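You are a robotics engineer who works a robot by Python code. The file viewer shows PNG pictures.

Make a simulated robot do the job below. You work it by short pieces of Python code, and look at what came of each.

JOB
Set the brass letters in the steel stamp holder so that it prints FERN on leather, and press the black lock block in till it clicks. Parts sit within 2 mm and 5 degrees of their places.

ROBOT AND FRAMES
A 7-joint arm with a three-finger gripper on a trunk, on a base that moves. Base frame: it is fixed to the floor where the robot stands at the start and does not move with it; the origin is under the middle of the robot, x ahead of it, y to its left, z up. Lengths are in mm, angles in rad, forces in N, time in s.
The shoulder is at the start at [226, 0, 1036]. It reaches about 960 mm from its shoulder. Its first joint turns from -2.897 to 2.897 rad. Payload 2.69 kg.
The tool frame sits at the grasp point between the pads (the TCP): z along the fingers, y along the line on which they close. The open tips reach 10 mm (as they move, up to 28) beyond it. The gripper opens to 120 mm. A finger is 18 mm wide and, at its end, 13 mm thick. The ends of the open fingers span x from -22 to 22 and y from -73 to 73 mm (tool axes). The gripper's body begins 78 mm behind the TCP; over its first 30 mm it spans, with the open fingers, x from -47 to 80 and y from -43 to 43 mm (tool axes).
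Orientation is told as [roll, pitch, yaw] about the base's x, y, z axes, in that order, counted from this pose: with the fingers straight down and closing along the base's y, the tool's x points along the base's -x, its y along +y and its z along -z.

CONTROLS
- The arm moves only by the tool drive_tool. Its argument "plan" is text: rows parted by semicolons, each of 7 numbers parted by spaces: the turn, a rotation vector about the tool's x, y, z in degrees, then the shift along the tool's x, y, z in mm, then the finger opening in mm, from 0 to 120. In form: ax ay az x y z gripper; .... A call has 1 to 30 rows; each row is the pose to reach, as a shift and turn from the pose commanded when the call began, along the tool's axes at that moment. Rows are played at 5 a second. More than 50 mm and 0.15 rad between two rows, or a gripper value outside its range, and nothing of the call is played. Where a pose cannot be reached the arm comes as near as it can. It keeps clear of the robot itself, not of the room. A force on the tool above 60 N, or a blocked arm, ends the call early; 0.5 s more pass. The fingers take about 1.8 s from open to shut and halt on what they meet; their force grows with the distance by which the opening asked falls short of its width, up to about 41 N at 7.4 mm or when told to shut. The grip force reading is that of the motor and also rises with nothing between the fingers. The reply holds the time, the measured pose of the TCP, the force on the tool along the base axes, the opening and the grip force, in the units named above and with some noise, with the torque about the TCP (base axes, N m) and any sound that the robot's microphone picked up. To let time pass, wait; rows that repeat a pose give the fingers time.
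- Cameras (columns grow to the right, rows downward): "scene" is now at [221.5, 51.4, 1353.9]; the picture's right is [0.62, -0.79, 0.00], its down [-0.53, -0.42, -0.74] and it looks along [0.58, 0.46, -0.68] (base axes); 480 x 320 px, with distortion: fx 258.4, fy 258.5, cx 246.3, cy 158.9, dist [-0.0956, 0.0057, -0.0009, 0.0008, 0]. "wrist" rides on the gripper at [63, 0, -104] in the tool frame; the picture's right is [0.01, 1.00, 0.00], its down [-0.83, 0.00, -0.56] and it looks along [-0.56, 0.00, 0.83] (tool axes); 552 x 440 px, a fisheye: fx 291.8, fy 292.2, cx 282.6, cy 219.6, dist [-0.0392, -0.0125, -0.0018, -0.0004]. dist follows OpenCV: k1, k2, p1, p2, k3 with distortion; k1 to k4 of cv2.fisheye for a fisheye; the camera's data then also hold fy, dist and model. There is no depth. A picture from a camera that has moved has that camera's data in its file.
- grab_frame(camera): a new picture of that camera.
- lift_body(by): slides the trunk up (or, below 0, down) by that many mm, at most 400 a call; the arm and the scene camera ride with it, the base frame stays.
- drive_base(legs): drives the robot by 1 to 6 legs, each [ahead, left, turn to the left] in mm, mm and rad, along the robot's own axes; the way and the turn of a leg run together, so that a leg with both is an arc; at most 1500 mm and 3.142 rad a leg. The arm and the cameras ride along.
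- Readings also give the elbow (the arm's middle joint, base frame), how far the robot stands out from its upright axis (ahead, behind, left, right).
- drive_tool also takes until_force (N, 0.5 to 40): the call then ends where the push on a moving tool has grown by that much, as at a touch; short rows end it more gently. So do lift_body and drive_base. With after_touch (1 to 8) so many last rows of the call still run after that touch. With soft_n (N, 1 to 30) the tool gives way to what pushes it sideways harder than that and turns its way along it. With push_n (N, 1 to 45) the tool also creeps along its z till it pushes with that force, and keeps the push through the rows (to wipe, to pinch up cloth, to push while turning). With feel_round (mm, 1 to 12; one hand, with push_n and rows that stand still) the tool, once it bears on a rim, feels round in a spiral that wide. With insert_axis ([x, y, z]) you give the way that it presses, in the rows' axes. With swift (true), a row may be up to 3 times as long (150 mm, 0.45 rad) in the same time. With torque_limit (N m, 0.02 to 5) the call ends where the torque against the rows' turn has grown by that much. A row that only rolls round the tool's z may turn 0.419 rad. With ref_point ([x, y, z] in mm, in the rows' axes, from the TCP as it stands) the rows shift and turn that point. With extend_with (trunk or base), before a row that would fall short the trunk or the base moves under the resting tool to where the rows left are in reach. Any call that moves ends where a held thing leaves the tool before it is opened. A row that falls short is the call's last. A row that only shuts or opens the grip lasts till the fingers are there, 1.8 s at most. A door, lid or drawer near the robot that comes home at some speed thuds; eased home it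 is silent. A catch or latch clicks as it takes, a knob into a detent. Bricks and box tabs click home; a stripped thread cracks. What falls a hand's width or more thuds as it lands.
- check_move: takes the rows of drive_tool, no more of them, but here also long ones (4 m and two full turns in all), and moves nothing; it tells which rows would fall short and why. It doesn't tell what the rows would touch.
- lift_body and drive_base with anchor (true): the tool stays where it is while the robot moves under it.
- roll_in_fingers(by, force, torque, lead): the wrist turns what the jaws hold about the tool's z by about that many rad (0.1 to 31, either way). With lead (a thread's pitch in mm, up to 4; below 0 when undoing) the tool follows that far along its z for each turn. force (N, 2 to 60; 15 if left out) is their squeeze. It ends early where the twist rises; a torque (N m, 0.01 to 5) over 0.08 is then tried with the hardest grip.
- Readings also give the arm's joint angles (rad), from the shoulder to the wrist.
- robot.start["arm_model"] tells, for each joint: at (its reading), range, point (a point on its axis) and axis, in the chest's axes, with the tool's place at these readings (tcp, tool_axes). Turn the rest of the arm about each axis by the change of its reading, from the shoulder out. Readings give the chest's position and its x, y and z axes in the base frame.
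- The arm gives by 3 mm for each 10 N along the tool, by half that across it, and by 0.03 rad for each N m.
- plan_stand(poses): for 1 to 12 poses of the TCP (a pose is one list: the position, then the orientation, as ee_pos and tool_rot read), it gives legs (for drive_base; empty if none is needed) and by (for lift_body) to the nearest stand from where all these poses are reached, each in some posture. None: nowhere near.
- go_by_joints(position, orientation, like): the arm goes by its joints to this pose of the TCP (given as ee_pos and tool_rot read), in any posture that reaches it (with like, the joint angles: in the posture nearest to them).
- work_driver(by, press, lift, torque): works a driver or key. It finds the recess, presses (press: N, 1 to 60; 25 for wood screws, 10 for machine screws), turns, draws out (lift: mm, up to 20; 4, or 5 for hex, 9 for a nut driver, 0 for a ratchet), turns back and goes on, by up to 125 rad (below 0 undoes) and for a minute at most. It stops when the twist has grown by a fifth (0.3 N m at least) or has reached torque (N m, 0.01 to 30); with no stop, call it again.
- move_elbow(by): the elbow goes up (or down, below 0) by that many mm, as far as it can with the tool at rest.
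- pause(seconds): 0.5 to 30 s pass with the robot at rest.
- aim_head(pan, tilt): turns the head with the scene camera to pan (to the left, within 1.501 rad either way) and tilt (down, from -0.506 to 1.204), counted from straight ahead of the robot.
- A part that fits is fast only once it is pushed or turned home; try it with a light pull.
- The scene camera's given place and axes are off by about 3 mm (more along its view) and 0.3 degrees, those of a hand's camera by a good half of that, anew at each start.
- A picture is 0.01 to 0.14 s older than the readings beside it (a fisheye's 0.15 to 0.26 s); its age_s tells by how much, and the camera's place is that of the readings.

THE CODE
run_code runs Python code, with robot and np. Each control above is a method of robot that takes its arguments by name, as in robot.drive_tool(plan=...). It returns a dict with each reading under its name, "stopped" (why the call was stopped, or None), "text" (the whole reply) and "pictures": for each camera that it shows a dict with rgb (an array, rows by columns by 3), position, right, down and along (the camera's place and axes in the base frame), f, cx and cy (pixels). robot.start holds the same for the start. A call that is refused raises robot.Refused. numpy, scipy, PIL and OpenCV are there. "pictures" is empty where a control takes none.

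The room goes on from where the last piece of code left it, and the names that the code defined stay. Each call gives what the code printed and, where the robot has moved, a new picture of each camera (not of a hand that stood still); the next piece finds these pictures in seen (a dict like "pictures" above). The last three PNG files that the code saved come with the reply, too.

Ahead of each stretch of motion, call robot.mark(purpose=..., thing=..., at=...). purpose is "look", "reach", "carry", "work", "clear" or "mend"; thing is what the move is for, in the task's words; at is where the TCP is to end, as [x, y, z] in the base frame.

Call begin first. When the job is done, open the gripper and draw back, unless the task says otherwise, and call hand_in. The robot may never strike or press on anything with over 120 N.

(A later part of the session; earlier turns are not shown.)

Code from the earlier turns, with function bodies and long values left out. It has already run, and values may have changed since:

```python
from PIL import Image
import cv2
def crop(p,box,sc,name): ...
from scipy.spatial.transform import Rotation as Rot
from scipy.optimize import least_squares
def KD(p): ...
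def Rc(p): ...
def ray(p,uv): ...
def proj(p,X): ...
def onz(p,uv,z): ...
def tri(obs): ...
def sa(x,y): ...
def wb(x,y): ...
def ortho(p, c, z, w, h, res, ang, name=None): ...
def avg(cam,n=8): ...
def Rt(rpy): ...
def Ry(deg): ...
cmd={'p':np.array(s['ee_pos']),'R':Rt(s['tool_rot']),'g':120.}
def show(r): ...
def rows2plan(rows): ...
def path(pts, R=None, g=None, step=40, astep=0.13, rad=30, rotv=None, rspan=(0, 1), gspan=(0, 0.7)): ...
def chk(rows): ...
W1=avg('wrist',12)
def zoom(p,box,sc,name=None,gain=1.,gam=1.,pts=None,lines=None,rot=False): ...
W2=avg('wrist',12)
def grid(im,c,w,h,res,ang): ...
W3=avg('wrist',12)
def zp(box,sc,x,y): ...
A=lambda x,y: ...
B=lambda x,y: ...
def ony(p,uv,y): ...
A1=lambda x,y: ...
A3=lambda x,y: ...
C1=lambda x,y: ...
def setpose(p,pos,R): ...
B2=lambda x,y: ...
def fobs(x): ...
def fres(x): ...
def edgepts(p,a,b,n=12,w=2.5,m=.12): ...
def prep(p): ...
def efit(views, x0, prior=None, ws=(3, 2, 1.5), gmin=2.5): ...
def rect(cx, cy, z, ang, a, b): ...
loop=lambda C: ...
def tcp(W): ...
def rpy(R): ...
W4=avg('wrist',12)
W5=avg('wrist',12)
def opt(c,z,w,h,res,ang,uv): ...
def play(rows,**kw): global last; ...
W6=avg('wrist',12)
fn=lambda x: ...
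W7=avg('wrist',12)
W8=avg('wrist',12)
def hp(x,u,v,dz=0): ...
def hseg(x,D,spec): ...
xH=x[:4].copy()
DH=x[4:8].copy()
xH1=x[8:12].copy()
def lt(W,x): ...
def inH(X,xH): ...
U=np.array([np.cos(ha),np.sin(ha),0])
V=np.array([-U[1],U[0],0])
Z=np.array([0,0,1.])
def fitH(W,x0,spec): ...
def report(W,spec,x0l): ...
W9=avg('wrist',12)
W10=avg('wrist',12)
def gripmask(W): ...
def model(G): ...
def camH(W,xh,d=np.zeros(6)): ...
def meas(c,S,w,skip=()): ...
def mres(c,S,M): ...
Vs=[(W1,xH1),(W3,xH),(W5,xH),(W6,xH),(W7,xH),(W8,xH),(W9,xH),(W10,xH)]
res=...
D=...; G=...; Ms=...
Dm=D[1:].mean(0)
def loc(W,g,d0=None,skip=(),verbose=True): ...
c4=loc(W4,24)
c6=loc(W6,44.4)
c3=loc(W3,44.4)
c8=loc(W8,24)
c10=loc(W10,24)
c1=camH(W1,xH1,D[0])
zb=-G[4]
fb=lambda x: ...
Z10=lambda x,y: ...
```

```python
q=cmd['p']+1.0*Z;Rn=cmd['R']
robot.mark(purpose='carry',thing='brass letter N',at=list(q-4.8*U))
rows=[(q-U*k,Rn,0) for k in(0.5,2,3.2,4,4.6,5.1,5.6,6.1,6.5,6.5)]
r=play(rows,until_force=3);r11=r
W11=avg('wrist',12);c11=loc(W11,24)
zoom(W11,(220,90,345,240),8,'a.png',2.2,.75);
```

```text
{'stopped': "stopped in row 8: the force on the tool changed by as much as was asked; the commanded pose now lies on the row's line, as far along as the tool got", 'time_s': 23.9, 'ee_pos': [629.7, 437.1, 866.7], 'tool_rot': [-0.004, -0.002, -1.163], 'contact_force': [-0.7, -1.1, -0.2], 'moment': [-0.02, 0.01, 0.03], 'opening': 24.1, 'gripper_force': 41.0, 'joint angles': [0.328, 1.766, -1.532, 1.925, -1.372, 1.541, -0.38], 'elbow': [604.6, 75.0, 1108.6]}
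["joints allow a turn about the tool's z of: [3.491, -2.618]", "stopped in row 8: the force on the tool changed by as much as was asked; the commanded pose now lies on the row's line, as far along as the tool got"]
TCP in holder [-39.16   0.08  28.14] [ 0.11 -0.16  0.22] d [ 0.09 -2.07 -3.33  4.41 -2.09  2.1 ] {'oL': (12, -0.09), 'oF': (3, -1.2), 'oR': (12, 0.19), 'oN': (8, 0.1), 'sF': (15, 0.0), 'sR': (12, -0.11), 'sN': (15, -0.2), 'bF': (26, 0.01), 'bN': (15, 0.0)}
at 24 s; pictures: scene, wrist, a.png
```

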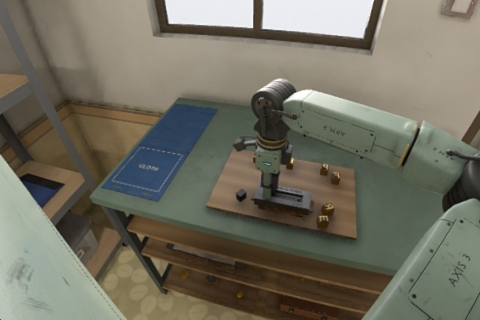

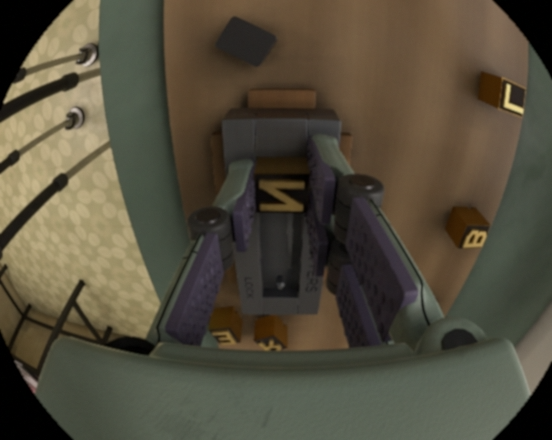

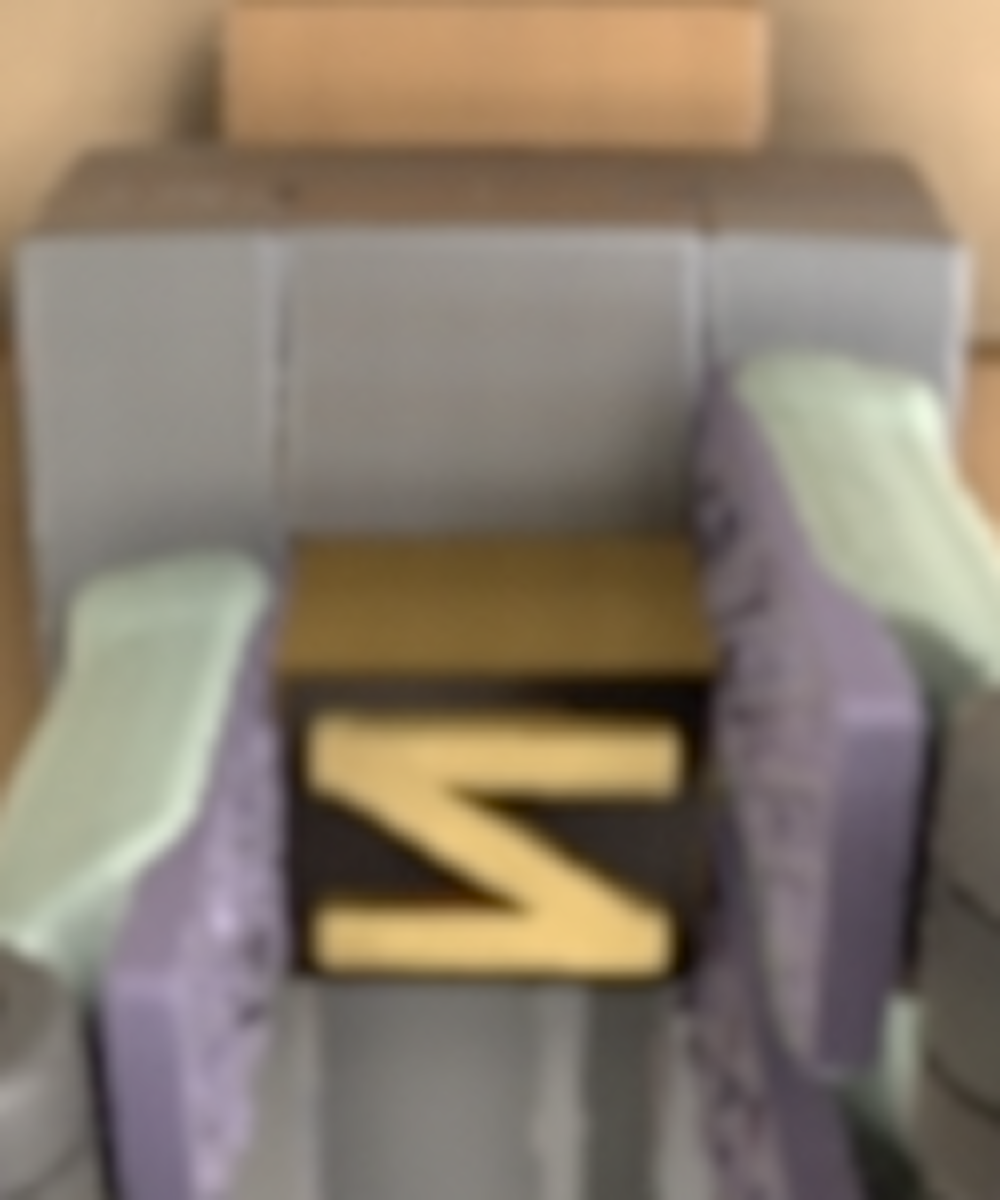

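```python
q=cmd['p'];Rn=cmd['R']
robot.mark(purpose='clear',thing='brass letter N',at=list(q+28*Z))
rows=[(q,Rn,30),(q,Rn,30)]+[(q+Z*k,Rn,38) for k in(3,12,23,28)]
r=play(rows);r12=r
W12=avg('wrist',12);c12=loc(W12,38)
def boxseg(c,x,a=20,b=24,h=25.6,z0=None,far=False):
    z0=zb if z0 is None else z0
    T=rect(x[0],x[1],z0+h,x[2],a,b);B_=rect(x[0],x[1],z0,x[2],a,b);cen=np.array([x[0],x[1],z0]);S=[]
    vis=c['vis'] if 'vis' in c else None
    if vis is None: vis=[((B_[i]+B_[(i+1)%4])/2-cen)@(c['position']-B_[i])>0 for i in range(4)]
    for i in range(4):
        j=(i+1)%4
        if vis[i] or far:S.append((T[i],T[j]))
        if vis[i]:S.append((B_[i],B_[j]))
        if vis[i]!=vis[i-1]:S.append((T[i],B_[i]))
    return S
def withvis(c,x,a=20,b=24):
    B_=rect(x[0],x[1],zb,x[2],a,b);cen=np.array([x[0],x[1],zb]);c=dict(c)
    c['vis']=[((B_[i]+B_[(i+1)%4])/2-cen)@(c['position']-B_[i])>0 for i in range(4)];return c
def fitbox(cs,x0,far=False,ws=(3,2,1.5)):
    cs=[withvis(c,x0) for c in cs]
    return efit([(c,(lambda c:lambda x:boxseg(c,x,far=far))(c)) for c in cs],x0,ws=ws)
P={}
for n,uv,a in(('R',(162,104.5),-60),('E',(171.5,48),103),('F',(168.5,237),4)):
    x0=np.r_[onz(c1,uv,0)[:2],a];P[n],e=fitbox([c1],x0,ws=(2,1.5));print(n,x0,P[n],e)
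cb=[withvis(c,(-110,-18,-30)) for c in(c1,c3,c6,c8,c10)]
xb,e=efit([(c,(lambda c:lambda x:boxseg(c,x,x[3],x[4],x[5],far=True))(c)) for c in cb],np.r_[onz(c1,A1(1277,314),-3)[:2],-30,18,23,22],ws=(4,2,1.5));print(xb,e)
zoom(c1,(130,15,490,290),3.5,'b.png',1.6,.8,lines=sum([boxseg(c1,P[n],far=True) for n in P],[])+boxseg(c1,xb,*xb[3:],far=True))
zoom(c12,(220,75,345,270),6,'a.png',2,.75,lines=boxseg(c12,(-40.1,0,0),z0=-10,far=True));
```

```text
{'stopped': None, 'time_s': 25.7, 'ee_pos': [629.9, 436.5, 894.9], 'tool_rot': [-0.002, -0.002, -1.163], 'contact_force': [0.8, 0.1, -0.3], 'moment': [-0.02, 0.02, 0.0], 'opening': 38.5, 'gripper_force': 0.0, 'joint angles': [0.33, 1.801, -1.484, 1.909, -1.323, 1.578, -0.389], 'elbow': [603.4, 77.6, 1121.9]}
["joints allow a turn about the tool's z of: [3.491, -2.618]"]
TCP in holder [-39.94  -0.1   55.35] [ 0.14 -0.08  0.27] d [ 1.91 -1.45 -4.53  3.56 -0.33  2.  ] {'oL': (12, -0.41), 'oF': (7, -0.91), 'oR': (12, 0.32), 'oN': (15, 0.0), 'sL': (12, 0.39), 'sF': (21, -0.01), 'sR': (12, -0.13), 'sN': (21, -0.39), 'bF': (29, 0.0), 'bN': (20, -0.0)}
R [114.59  -7.14 -60.  ] [116.09  -8.22 -61.67] [(12, 0.02), (12, -0.58), (12, -0.05), (12, 0.51), (12, -0.44), (12, -0.2)]
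E [104.2  -46.49 103.  ] [105.5  -47.05 101.36] [(9, 0.22), (12, -0.19), (12, -0.06), (6, -0.04), (3, 0.12), (9, 0.4)]
F [130.87 105.51   4.  ] [133.2  107.57   5.31] [(9, 0.11), (12, -0.11), (12, 0.13), (5, 0.72), (12, -0.18), (12, -0.1)]
[-107.21  -16.5   -30.43   17.11   22.78   22.76] [(12, 0.15), (8, 0.7), (12, 0.2), (12, -0.06), (12, 0.17), (12, -0.37), (12, -0.02), (12, 0.92), (12, 0.28), (12, -0.18), (12, -0.67), (4, 0.59), (12, 0.07), (12, 0.11), (12, 0.23), (12, 0.12), (12, 0.21), (12, -0.15), (12, -0.73), (4, 0.94), (12, 0.24), (12, 0.08), (12, 0.12), (12, 0.09), (12, 0.14), (8, 0.87), (12, -0.28), (12, -1.02), (12, 0.53), (12, 0.7), (12, 0.21), (12, 0.05), (10, 0.38), (8, 0.64), None, (10, 0.69), (12, 0.85), (12, 0.44)]
at 26 s; pictures: scene, wrist, b.png, a.png
```

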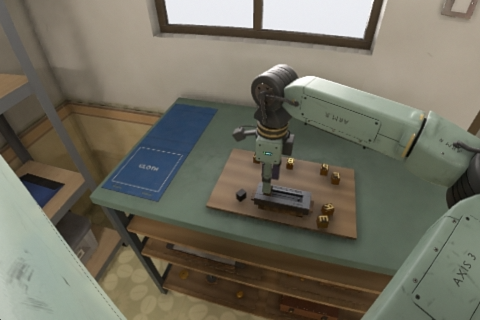

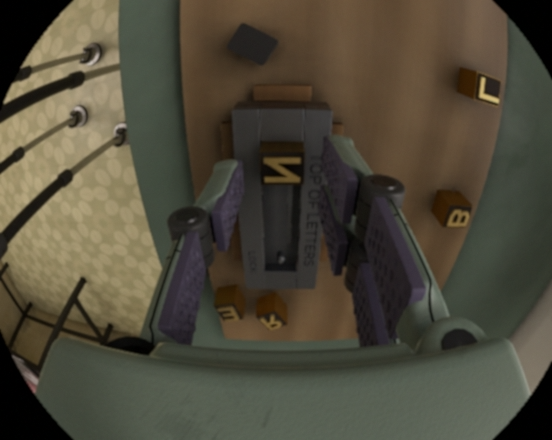

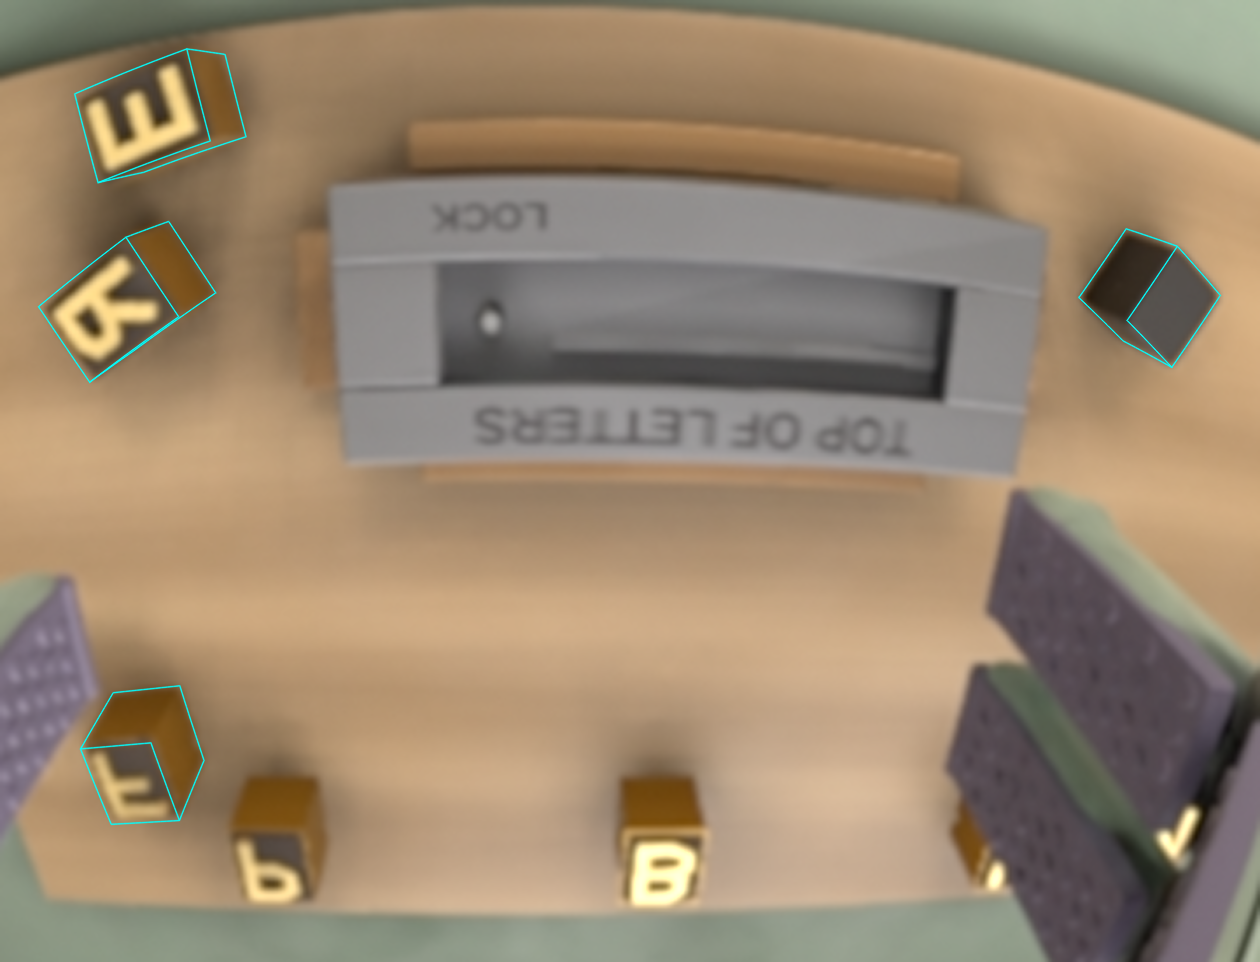

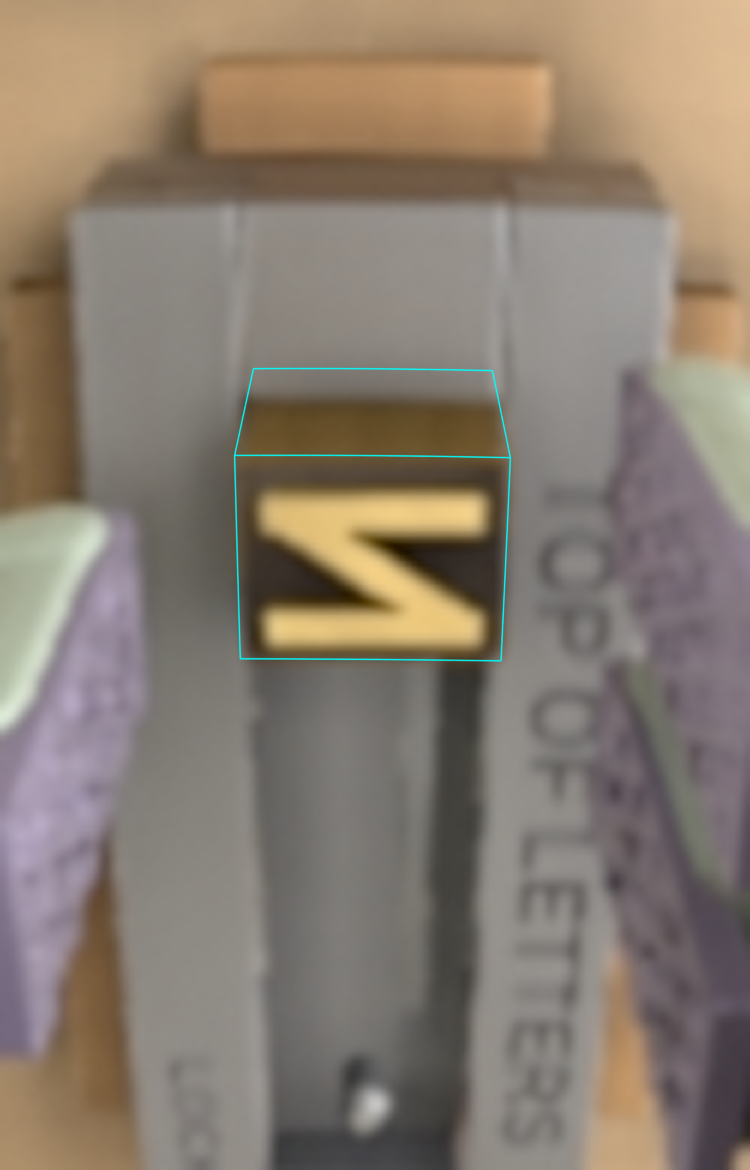

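```python
RzH=Rot.from_euler('z',xH[2],degrees=True).as_matrix()
def goal(c,g): return cmd['p']+RzH@(np.array(g,float)-tcp(c)[0])
def RH(a): return Ry(-67.1+a)
def meas_letter(c,x0):
    fb=lambda x:(lambda T,B_:[(T[0],T[1]),(B_[0],B_[0]*.45+B_[1]*.55),(T[0],B_[0]),(T[1],B_[1]),(T[0],T[3]),(T[1],T[2])])(rect(x[0],x[1],zb+25.6,x[2],20,23.8),rect(x[0],x[1],zb,x[2],20,23.9))
    x,e=efit([(c,fb)],x0,ws=(2.5,2,1.5));p,R=tcp(c);print('letter',x,e,'in tool',R.T@(np.r_[x[:2],zb]-p))
    zoom(c,(215,100,350,250),7,'a.png',1.8,.75,lines=fb(x));return x
q=goal(c12,[*P['R'][:2],40]);robot.mark(purpose='reach',thing='brass letter R',at=list(q-26*Z))
r=play(path([goal(c12,[90,-7,55]),q],RH(P['R'][2]),38,step=30));r13=r
W13=avg('wrist',12);c13=loc(W13,38);xR=meas_letter(c13,P['R'])
```

```text
{'stopped': None, 'time_s': 28.6, 'ee_pos': [684.5, 289.2, 880.5], 'tool_rot': [-0.002, 0.001, -2.249], 'contact_force': [0.3, -0.3, 0.5], 'moment': [0.03, 0.0, 0.02], 'opening': 38.5, 'gripper_force': 0.0, 'joint angles': [0.717, 1.85, -1.536, 1.99, -1.299, 1.489, 0.372], 'elbow': [546.7, -41.6, 1136.0]}
["joints allow a turn about the tool's z of: [2.618, -3.316]"]
TCP in holder [115.47  -9.24  41.96] [ -0.17  -0.06 -61.81] d [ 0.65 -1.59 -3.7  -1.36  0.76  3.33] {'oF': (18, 0.01), 'oR': (12, -0.54), 'oN': (24, -0.11), 'sL': (9, -1.27), 'sF': (24, 0.1), 'sR': (12, 0.16), 'sN': (21, 0.09), 'bR': (25, 0.0), 'bN': (27, 0.17)}
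letter [115.76  -7.73 -59.09] [(12, 0.19), (12, -0.3), (12, 0.02), (12, -0.09), (11, 0.69), (12, -0.7)] in tool [ 1.26  1.17 67.57]
at 29 s; pictures: scene, wrist, a.png
```

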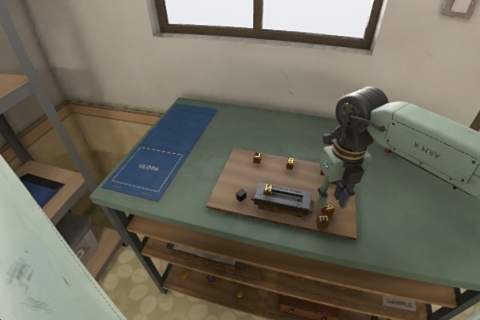

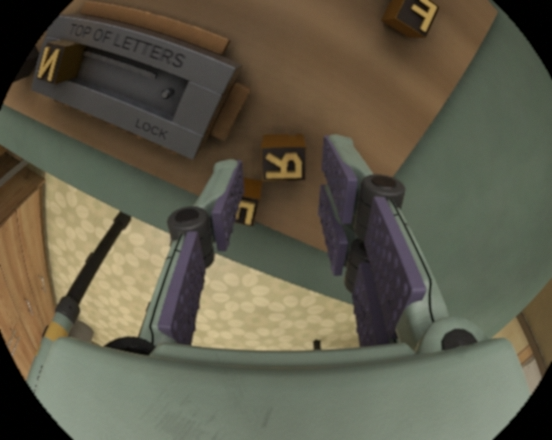

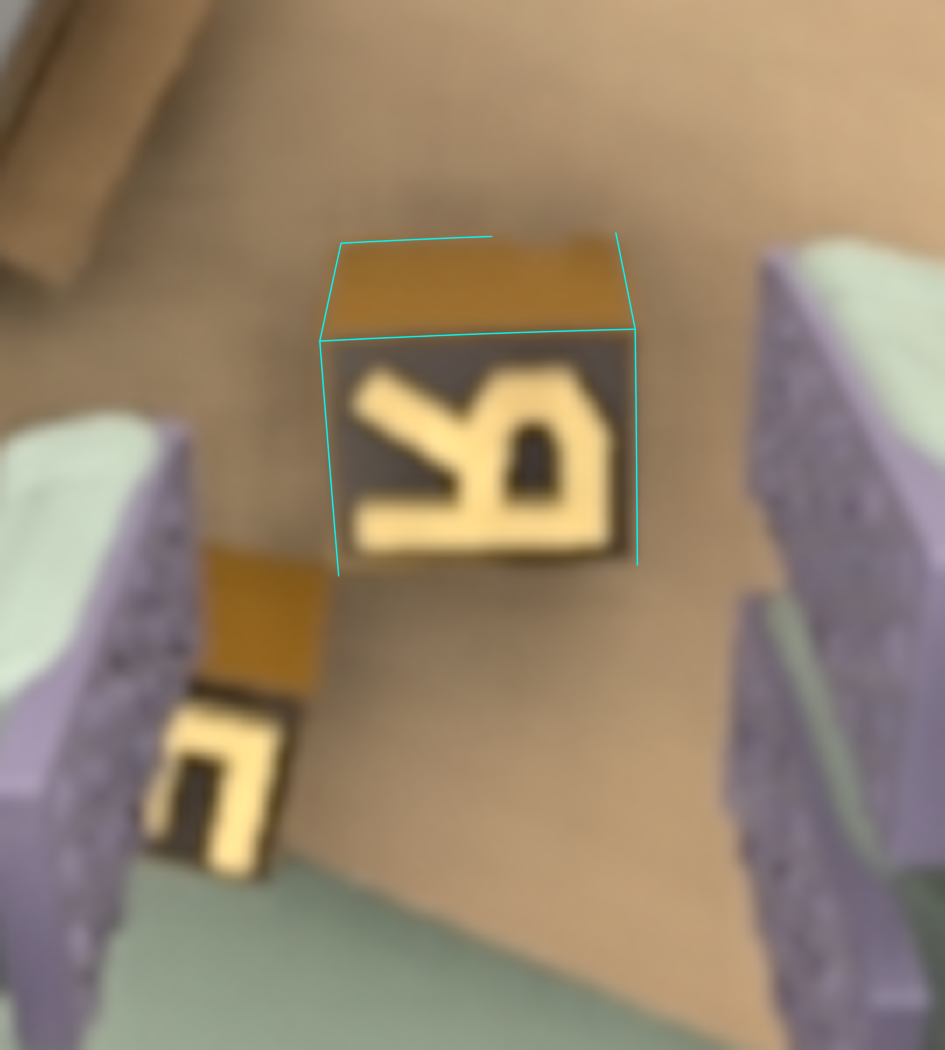

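```python
def pick(c,x,ang,name,zH=11.6):
    a=np.radians(ang);q=goal(c,[x[0]+.5*np.cos(a),x[1]+.5*np.sin(a),zH]);Rn=RH(ang)
    robot.mark(purpose='reach',thing=name,at=list(q))
    rows=path([q],Rn,step=12);rows+=[(q,Rn,0),(q,Rn,0)]
    r=play(rows);W=avg('wrist',8);return r,W,loc(W,24)
def lift_carry(c,g,name,via=()):
    q=goal(c,g);p0=cmd['p'].copy();Rn=cmd['R']
    robot.mark(purpose='carry',thing=name,at=list(q))
    pre=[(p0+Z*k,Rn,0) for k in(2,5,10)]
    cmd['p']=p0+10*Z
    rows=path([[p0[0],p0[1],q[2]+3]]+[goal(c,v) for v in via]+[q],RH(0),rad=14,rspan=(.18,.97),step=25);cmd['p']=p0
    return play(pre+rows)
r,W14,c14=pick(c13,xR,-60.5,'brass letter R')
xl,e=efit([(W14,lambda x:lt(W14,x))],[-.5,0,0,11.6,37.2]);print(xl,e)
if not r['stopped'] and 22.5<r['opening']<25:
    r=lift_carry(c14,[-15,1.5,50],'brass letter R')
    W15=avg('wrist',12);c15=loc(W15,24)
    xl,e=efit([(W15,lambda x:lt(W15,x))],xl);print(xl,e)
    zoom(c15,(210,65,360,315),5,'a.png',1.9,.8,lines=lt(c15,xl));
```

```text
{'stopped': None, 'time_s': 30.9, 'ee_pos': [684.5, 289.2, 847.7], 'tool_rot': [-0.001, 0.002, -2.227], 'contact_force': [-0.3, 0.5, 0.4], 'moment': [0.05, 0.0, -0.01], 'opening': 24.4, 'gripper_force': 40.3, 'joint angles': [0.709, 1.813, -1.595, 2.004, -1.358, 1.449, 0.363], 'elbow': [549.6, -43.2, 1120.5]}
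['mean force: [-0.19, 0.29, 0.17]', "joints allow a turn about the tool's z of: [2.618, -3.316]"]
TCP in holder [116.28  -8.99  10.67] [ -0.13  -0.17 -60.68] d [ 1.09 -0.96 -2.72 -2.05 -0.61  1.85] {'oF': (14, -0.2), 'oR': (12, -0.65), 'oN': (19, -0.01), 'sF': (17, 0.3), 'sR': (12, 0.1), 'sN': (20, -0.0), 'bR': (24, 0.02), 'bN': (22, 0.09)}
[-1.2   0.08  0.42 11.5  37.51] [(12, 0.0), (12, -0.0), (10, -0.03), (12, -0.0)]
{'stopped': None, 'time_s': 34.5, 'ee_pos': [643.1, 415.5, 887.4], 'tool_rot': [-0.003, 0.0, -1.173], 'contact_force': [-0.2, 0.0, -1.3], 'moment': [-0.03, 0.01, -0.01], 'opening': 24.4, 'gripper_force': 40.9, 'joint angles': [0.391, 1.798, -1.497, 1.92, -1.33, 1.562, -0.435], 'elbow': [597.9, 56.9, 1120.6]}
["joints allow a turn about the tool's z of: [3.491, -2.618]"]
TCP in holder [-10.91   3.36  50.19] [ 0.2   0.08 -0.53] d [ 4.58 -1.06 -3.62  6.58  0.96 -4.85] {'oL': (11, 0.46), 'oF': (7, -0.32), 'oR': (8, 0.05), 'oN': (10, 0.04), 'sL': (12, 0.01), 'sF': (12, 0.29), 'sR': (12, 0.4), 'sN': (6, -0.81), 'bF': (31, -0.01), 'bR': (20, -0.1), 'bN': (17, -0.02)}
[-4.01 -0.47 -0.24  5.35 29.17] [(12, 0.0), (11, -0.0), (9, -0.06), (9, -0.29)]
at 35 s; pictures: scene, wrist, a.png
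```

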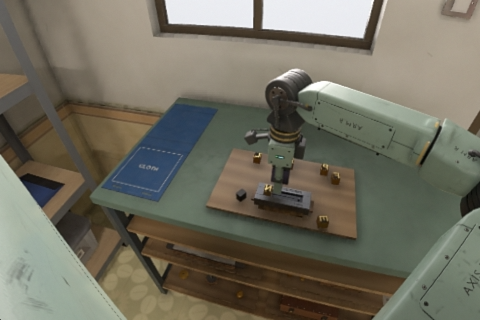

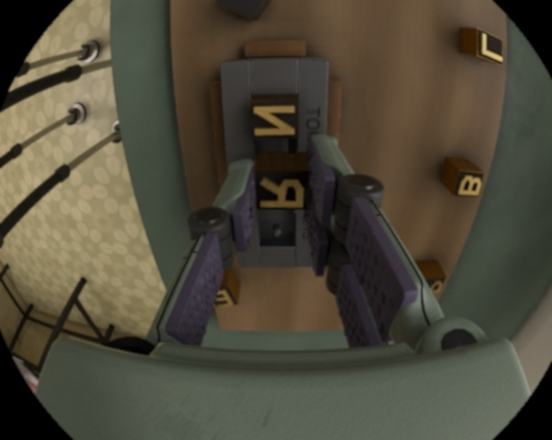

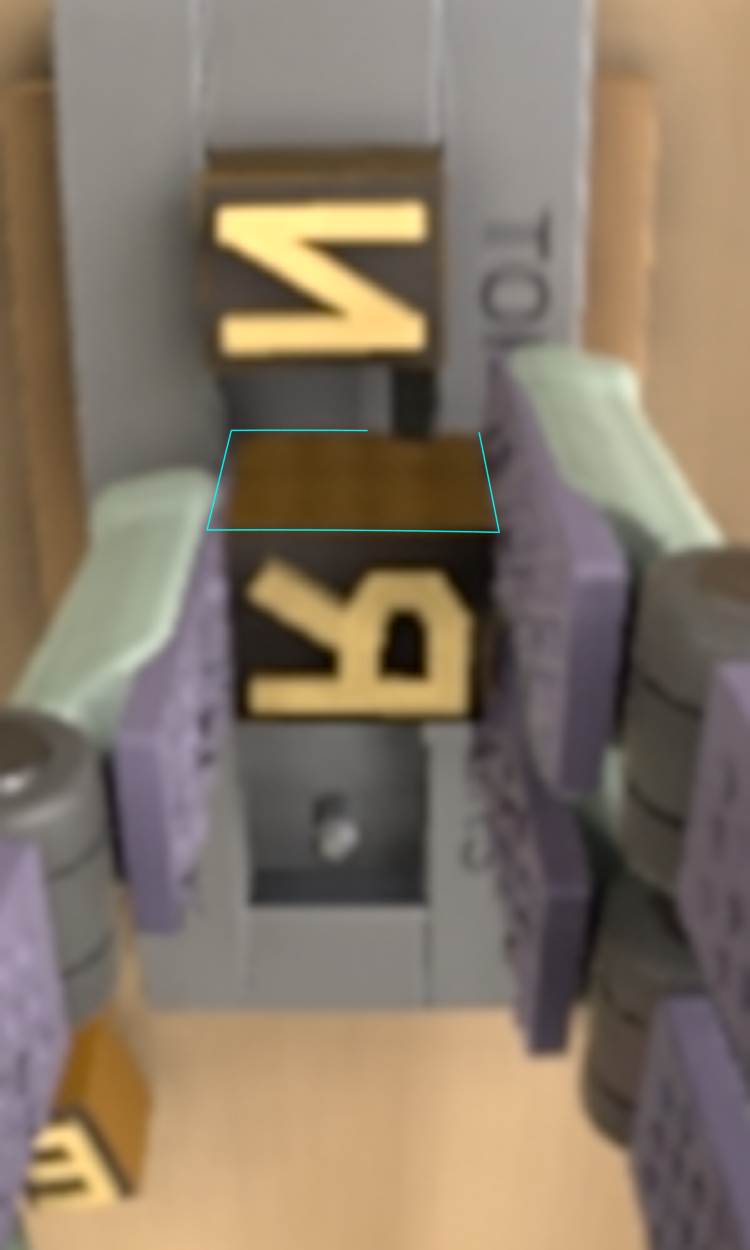

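```python
def yawfix(c): return Rot.from_euler('z',-rpy(tcp(c)[1])[2],degrees=True).as_matrix()@cmd['R']
Rn=yawfix(c15)
rows=[(goal(c15,g),Rn,0) for g in([-11.8,3,48.5],[-13.2,2.2,45],[-14.3,1.3,41.5],[-14.5,.4,39.7],[-14.5,0.0,39.3])]
r=play(rows,until_force=6)
W16=avg('wrist',12);c16=loc(W16,24,skip=('sL',))
zoom(c16,(210,65,360,315),5,'a.png',2.2,.75);
```

```text
{'stopped': None, 'time_s': 35.7, 'ee_pos': [638.7, 416.4, 877.5], 'tool_rot': [-0.002, 0.0, -1.161], 'contact_force': [-0.4, 0.5, -1.1], 'moment': [0.0, 0.03, 0.03], 'opening': 24.4, 'gripper_force': 40.7, 'joint angles': [0.386, 1.785, -1.515, 1.939, -1.349, 1.545, -0.426], 'elbow': [597.4, 59.1, 1115.9]}
["joints allow a turn about the tool's z of: [3.491, -2.618]"]
TCP in holder [-17.97   0.87  40.16] [0.18 0.05 0.38] d [ 2.16  0.88 -1.28  4.07 -1.24  2.18] {'oL': (12, -0.0), 'oF': (5, -0.28), 'oR': (11, 0.1), 'oN': (8, -0.15), 'sF': (8, -0.15), 'sR': (12, -0.05), 'sN': (10, -0.5), 'bF': (25, 0.02), 'bN': (16, 0.01)}
at 36 s; pictures: scene, wrist, a.png
```

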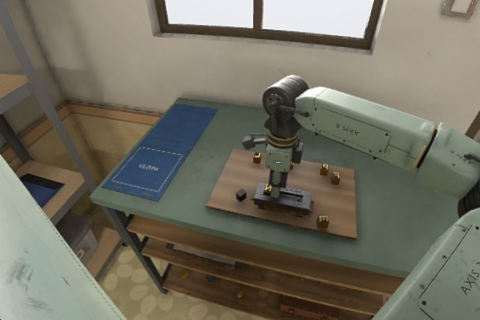

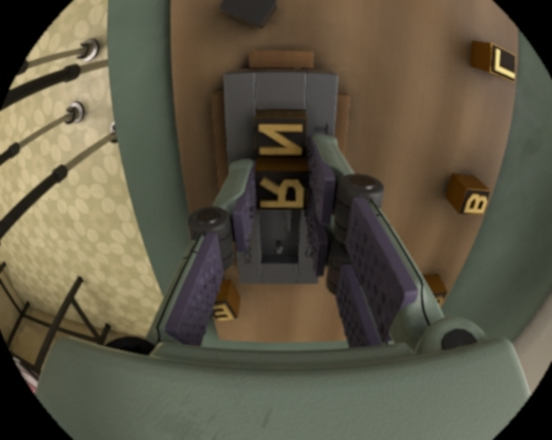

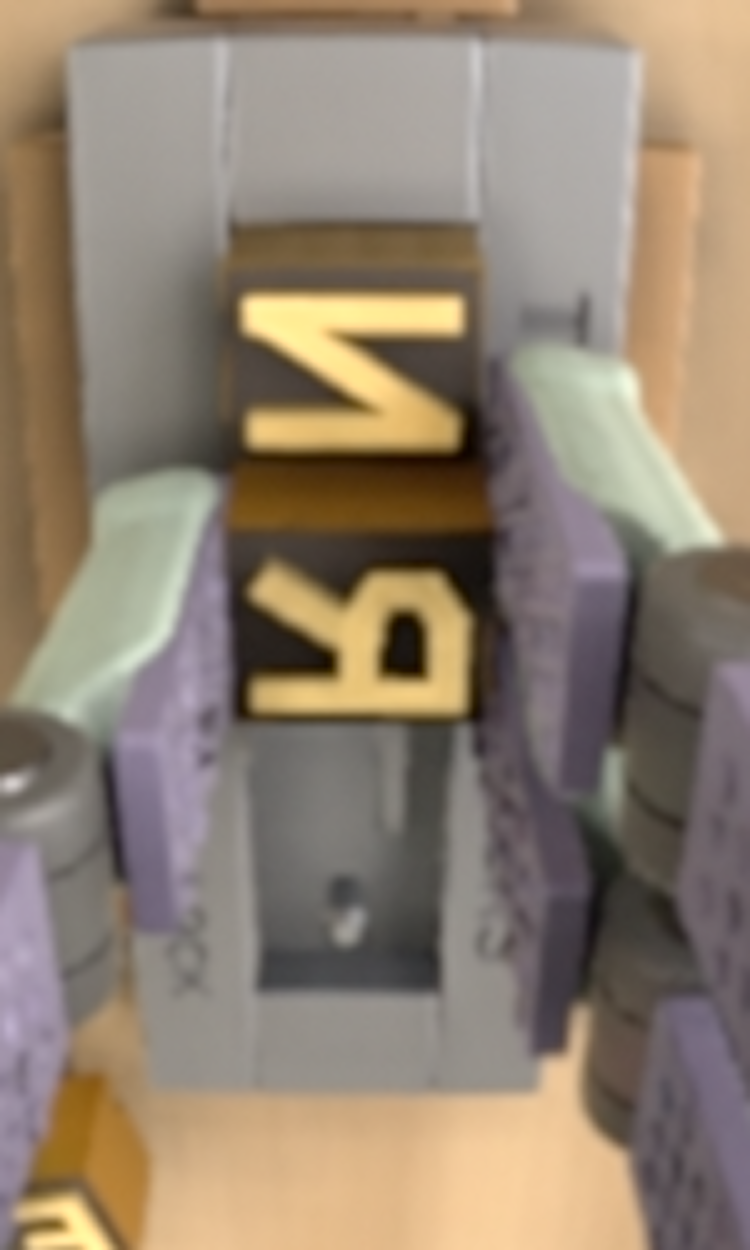

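```python
Rn=Rot.from_euler('z',-.2,degrees=True).as_matrix()@cmd['R']
robot.mark(purpose='carry',thing='brass letter R',at=list(goal(c16,[-19,0,28.5])))
rows=[(goal(c16,[-17.9,0.05,z]),Rn,0) for z in(39.5,38,36.5,35,33,31,29.5,28.5)]
r=play(rows,until_force=6)
W17=avg('wrist',12);c17=loc(W17,24,skip=('sL',))
zoom(c17,(210,65,360,315),5,'a.png',2.2,.75);
```

```text
{'stopped': None, 'time_s': 37.6, 'ee_pos': [638.7, 416.5, 867.6], 'tool_rot': [-0.001, 0.002, -1.165], 'contact_force': [2.7, 1.4, 1.9], 'moment': [-0.03, -0.08, -0.04], 'opening': 24.4, 'gripper_force': 40.5, 'joint angles': [0.387, 1.773, -1.534, 1.948, -1.368, 1.531, -0.419], 'elbow': [603.3, 55.0, 1108.8]}
["joints allow a turn about the tool's z of: [3.491, -2.618]"]
TCP in holder [-17.46  -0.43  29.15] [0.4  0.14 0.18] d [ 0.29 -1.46 -2.6   7.77  0.81  1.43] {'oL': (12, -0.03), 'oF': (4, -0.25), 'oR': (11, 0.19), 'oN': (8, -0.0), 'sF': (11, 0.11), 'sR': (12, -0.11), 'sN': (10, -0.26), 'bF': (26, 0.07), 'bN': (15, 0.01)}
at 38 s; pictures: scene, wrist, a.png
```

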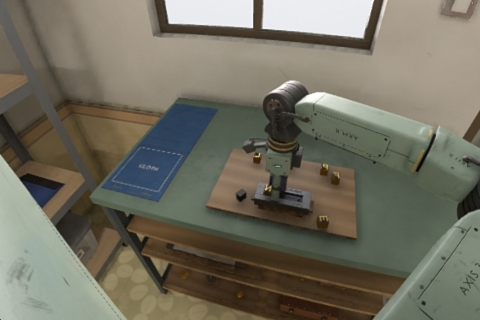

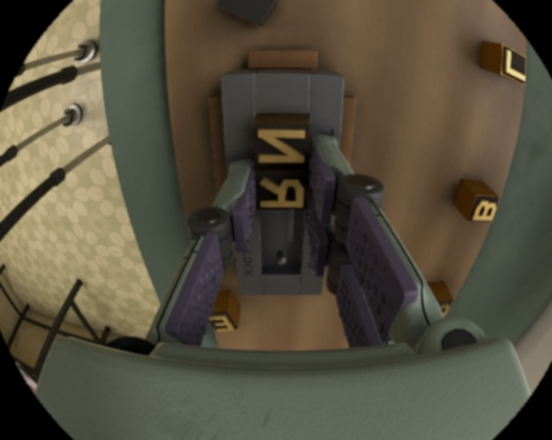

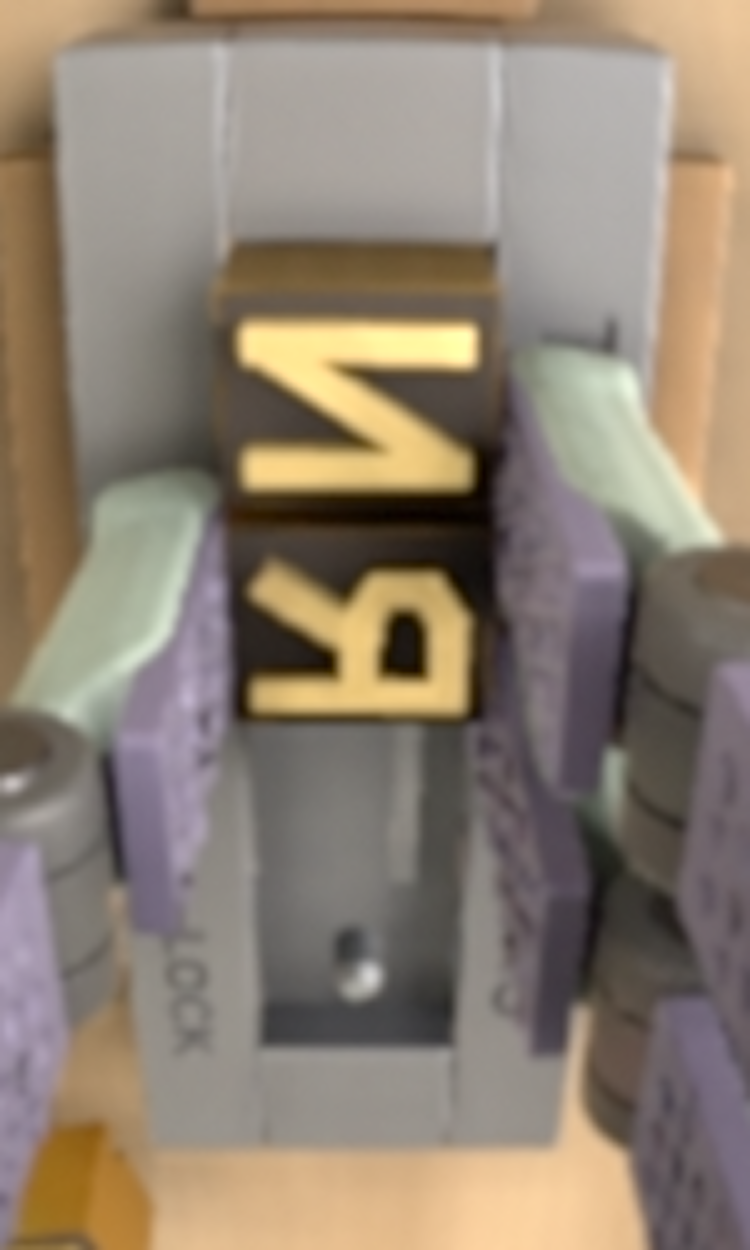

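```python
q=cmd['p']+.35*V;Rn=cmd['R']
rows=[(q-U*k,Rn,0) for k in(0.5,1.1,1.7,2.2,2.7,3.1,3.1)]
r=play(rows,until_force=5)
W18=avg('wrist',12);c18=loc(W18,24,skip=('sL',))
zoom(c18,(220,90,345,240),8,'a.png',2.2,.75);
```

```text
{'stopped': "stopped in row 7: the force on the tool changed by as much as was asked; the commanded pose now lies on the row's line, as far along as the tool got", 'time_s': 39.5, 'ee_pos': [638.1, 418.0, 865.4], 'tool_rot': [0.002, -0.001, -1.167], 'contact_force': [0.4, -1.5, 0.0], 'moment': [0.01, -0.03, -0.03], 'opening': 24.4, 'gripper_force': 40.3, 'joint angles': [0.382, 1.775, -1.534, 1.946, -1.368, 1.531, -0.414], 'elbow': [599.1, 57.7, 1108.2]}
["joints allow a turn about the tool's z of: [3.491, -2.618]", "stopped in row 7: the force on the tool changed by as much as was asked; the commanded pose now lies on the row's line, as far along as the tool got"]
TCP in holder [-18.97  -0.4   28.14] [ 0.26 -0.17  0.15] d [ 1.51 -0.82 -2.64  4.98 -0.75  3.15] {'oL': (12, 0.04), 'oF': (4, -0.43), 'oR': (11, -0.0), 'oN': (8, -0.01), 'sF': (10, 0.19), 'sR': (12, -0.0), 'sN': (12, -0.13), 'bF': (26, -0.01), 'bN': (15, 0.0)}
at 39 s; pictures: scene, wrist, a.png
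```

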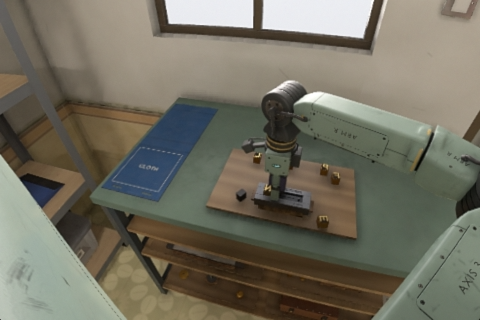

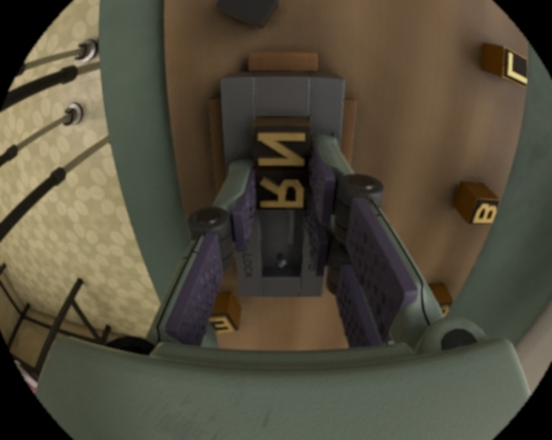

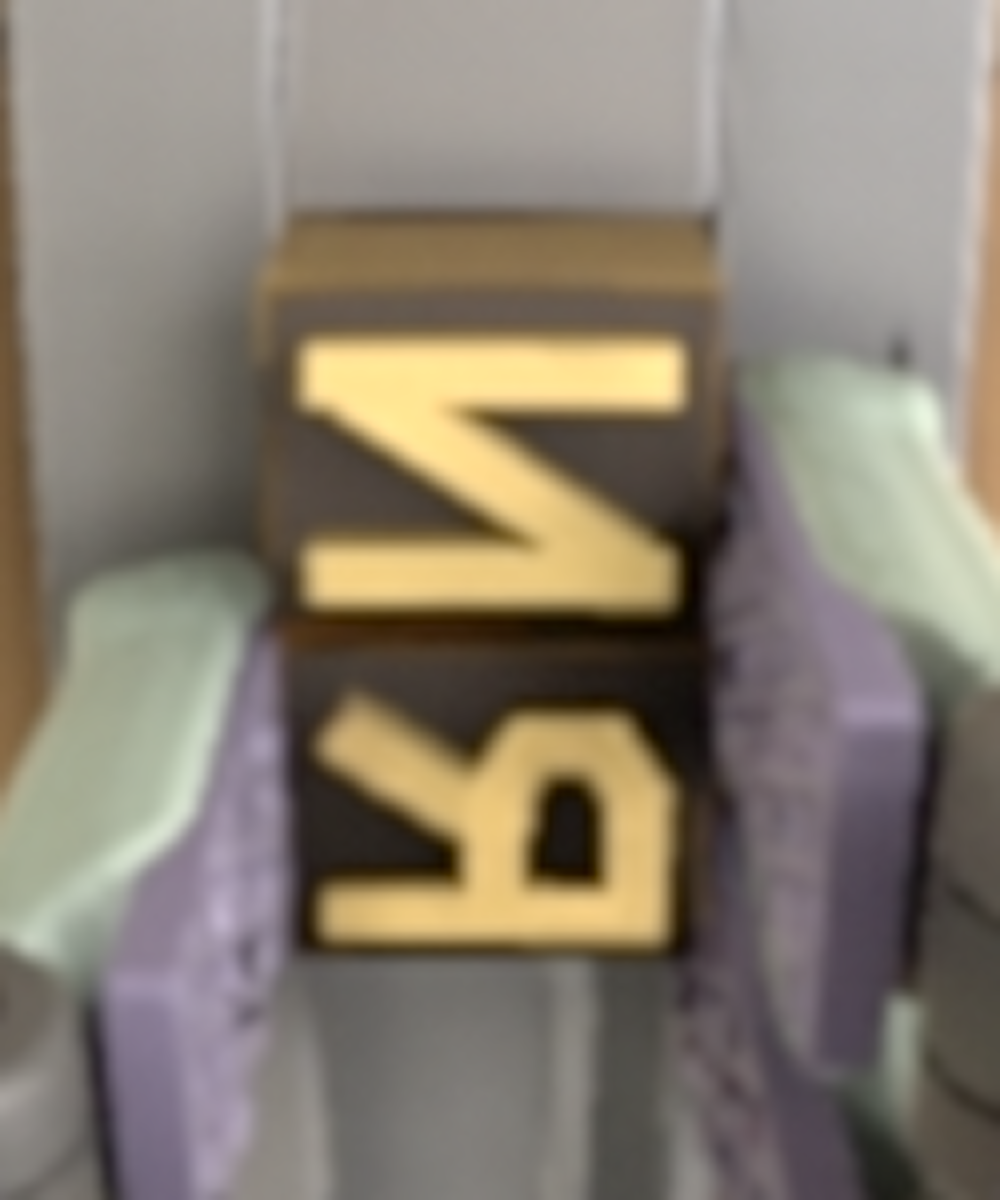

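```python
def release_go(c,name,nxt,pts,ang,g=38,rs=.2):
    q=cmd['p'].copy();Rn=cmd['R']
    robot.mark(purpose='clear',thing=name,at=list(q+26*Z))
    T=[goal(c,p_) for p_ in pts]
    r=play([(q,Rn,30),(q,Rn,30)]+[(q+Z*k,Rn,g) for k in(3,12,22,27)])
    if r['stopped']:return r,None
    W=avg('wrist',10)
    rows=path(T,RH(ang),g,step=30,astep=.145)
    t=robot.check_move(plan=rows2plan(rows))['text'];print(t)
    if 'every row is in reach' not in t:return r,W
    robot.mark(purpose='reach',thing=nxt,at=list(T[-1]-28*Z))
    return play(rows),W
r,W19=release_go(c18,'brass letter R','brass letter E',[[85,-40,56],[*P['E'][:2],40]],P['E'][2])
c19=loc(W19,38,skip=('sL',))
zoom(c19,(220,55,345,250),6,'b.png',2,.75,lines=boxseg(c19,(-40.1,0,0),z0=-10,far=True)+boxseg(c19,(-20.1,0,0),z0=-10,far=True));
W20=avg('wrist',12);c20=loc(W20,38,skip=('sL',));xE=meas_letter(c20,P['E'])
```

```text
{'stopped': None, 'time_s': 41.3, 'ee_pos': [638.0, 418.0, 894.4], 'tool_rot': [0.004, -0.001, -1.167], 'contact_force': [0.3, 0.0, 0.0], 'moment': [-0.02, 0.01, 0.02], 'opening': 38.6, 'gripper_force': 0.1, 'joint angles': [0.384, 1.808, -1.485, 1.93, -1.321, 1.566, -0.422], 'elbow': [598.7, 58.7, 1122.9]}
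["joints allow a turn about the tool's z of: [3.491, -2.618]"]
every row is in reach
{'stopped': None, 'time_s': 44.9, 'ee_pos': [644.0, 286.2, 877.4], 'tool_rot': [-0.001, -0.004, 0.601], 'contact_force': [0.3, 0.2, 0.0], 'moment': [0.01, -0.02, -0.02], 'opening': 38.6, 'gripper_force': 0.0, 'joint angles': [0.74, 1.627, -1.382, 2.128, -1.426, 1.698, -2.344], 'elbow': [547.7, -57.6, 1064.0]}
["joints allow a turn about the tool's z of: [5.411, -0.524]"]
TCP in holder [-18.76  -0.54  54.49] [ 0.27 -0.02  0.15] d [ 1.85 -1.04 -5.23  3.29 -0.37  1.82] {'oL': (12, -0.11), 'oF': (9, -0.23), 'oR': (12, 0.1), 'oN': (15, 0.01), 'sF': (20, 0.19), 'sR': (12, -0.16), 'sN': (17, -0.4), 'bF': (28, -0.0), 'bR': (22, 0.0), 'bN': (19, 0.0)}
TCP in holder [102.95 -44.67  39.98] [  0.16  -0.48 100.4 ] d [ -0.36  -0.7   -2.65   2.52   4.57 -16.4 ] {'oL': (10, -0.1), 'oF': (3, 0.11), 'oR': (6, -0.07), 'oN': (14, -0.3), 'sF': (2, -0.64), 'sN': (11, 0.6), 'bL': (33, -0.0), 'bR': (19, 0.0), 'bN': (37, 0.01)}
letter [105.41 -46.56 104.29] [(12, 0.13), (12, -0.04), (12, -0.13), (12, 0.01), (8, 1.18), (12, -0.67)] in tool [ 2.85 -2.26 65.56]
at 45 s; pictures: scene, wrist, b.png, a.png
```

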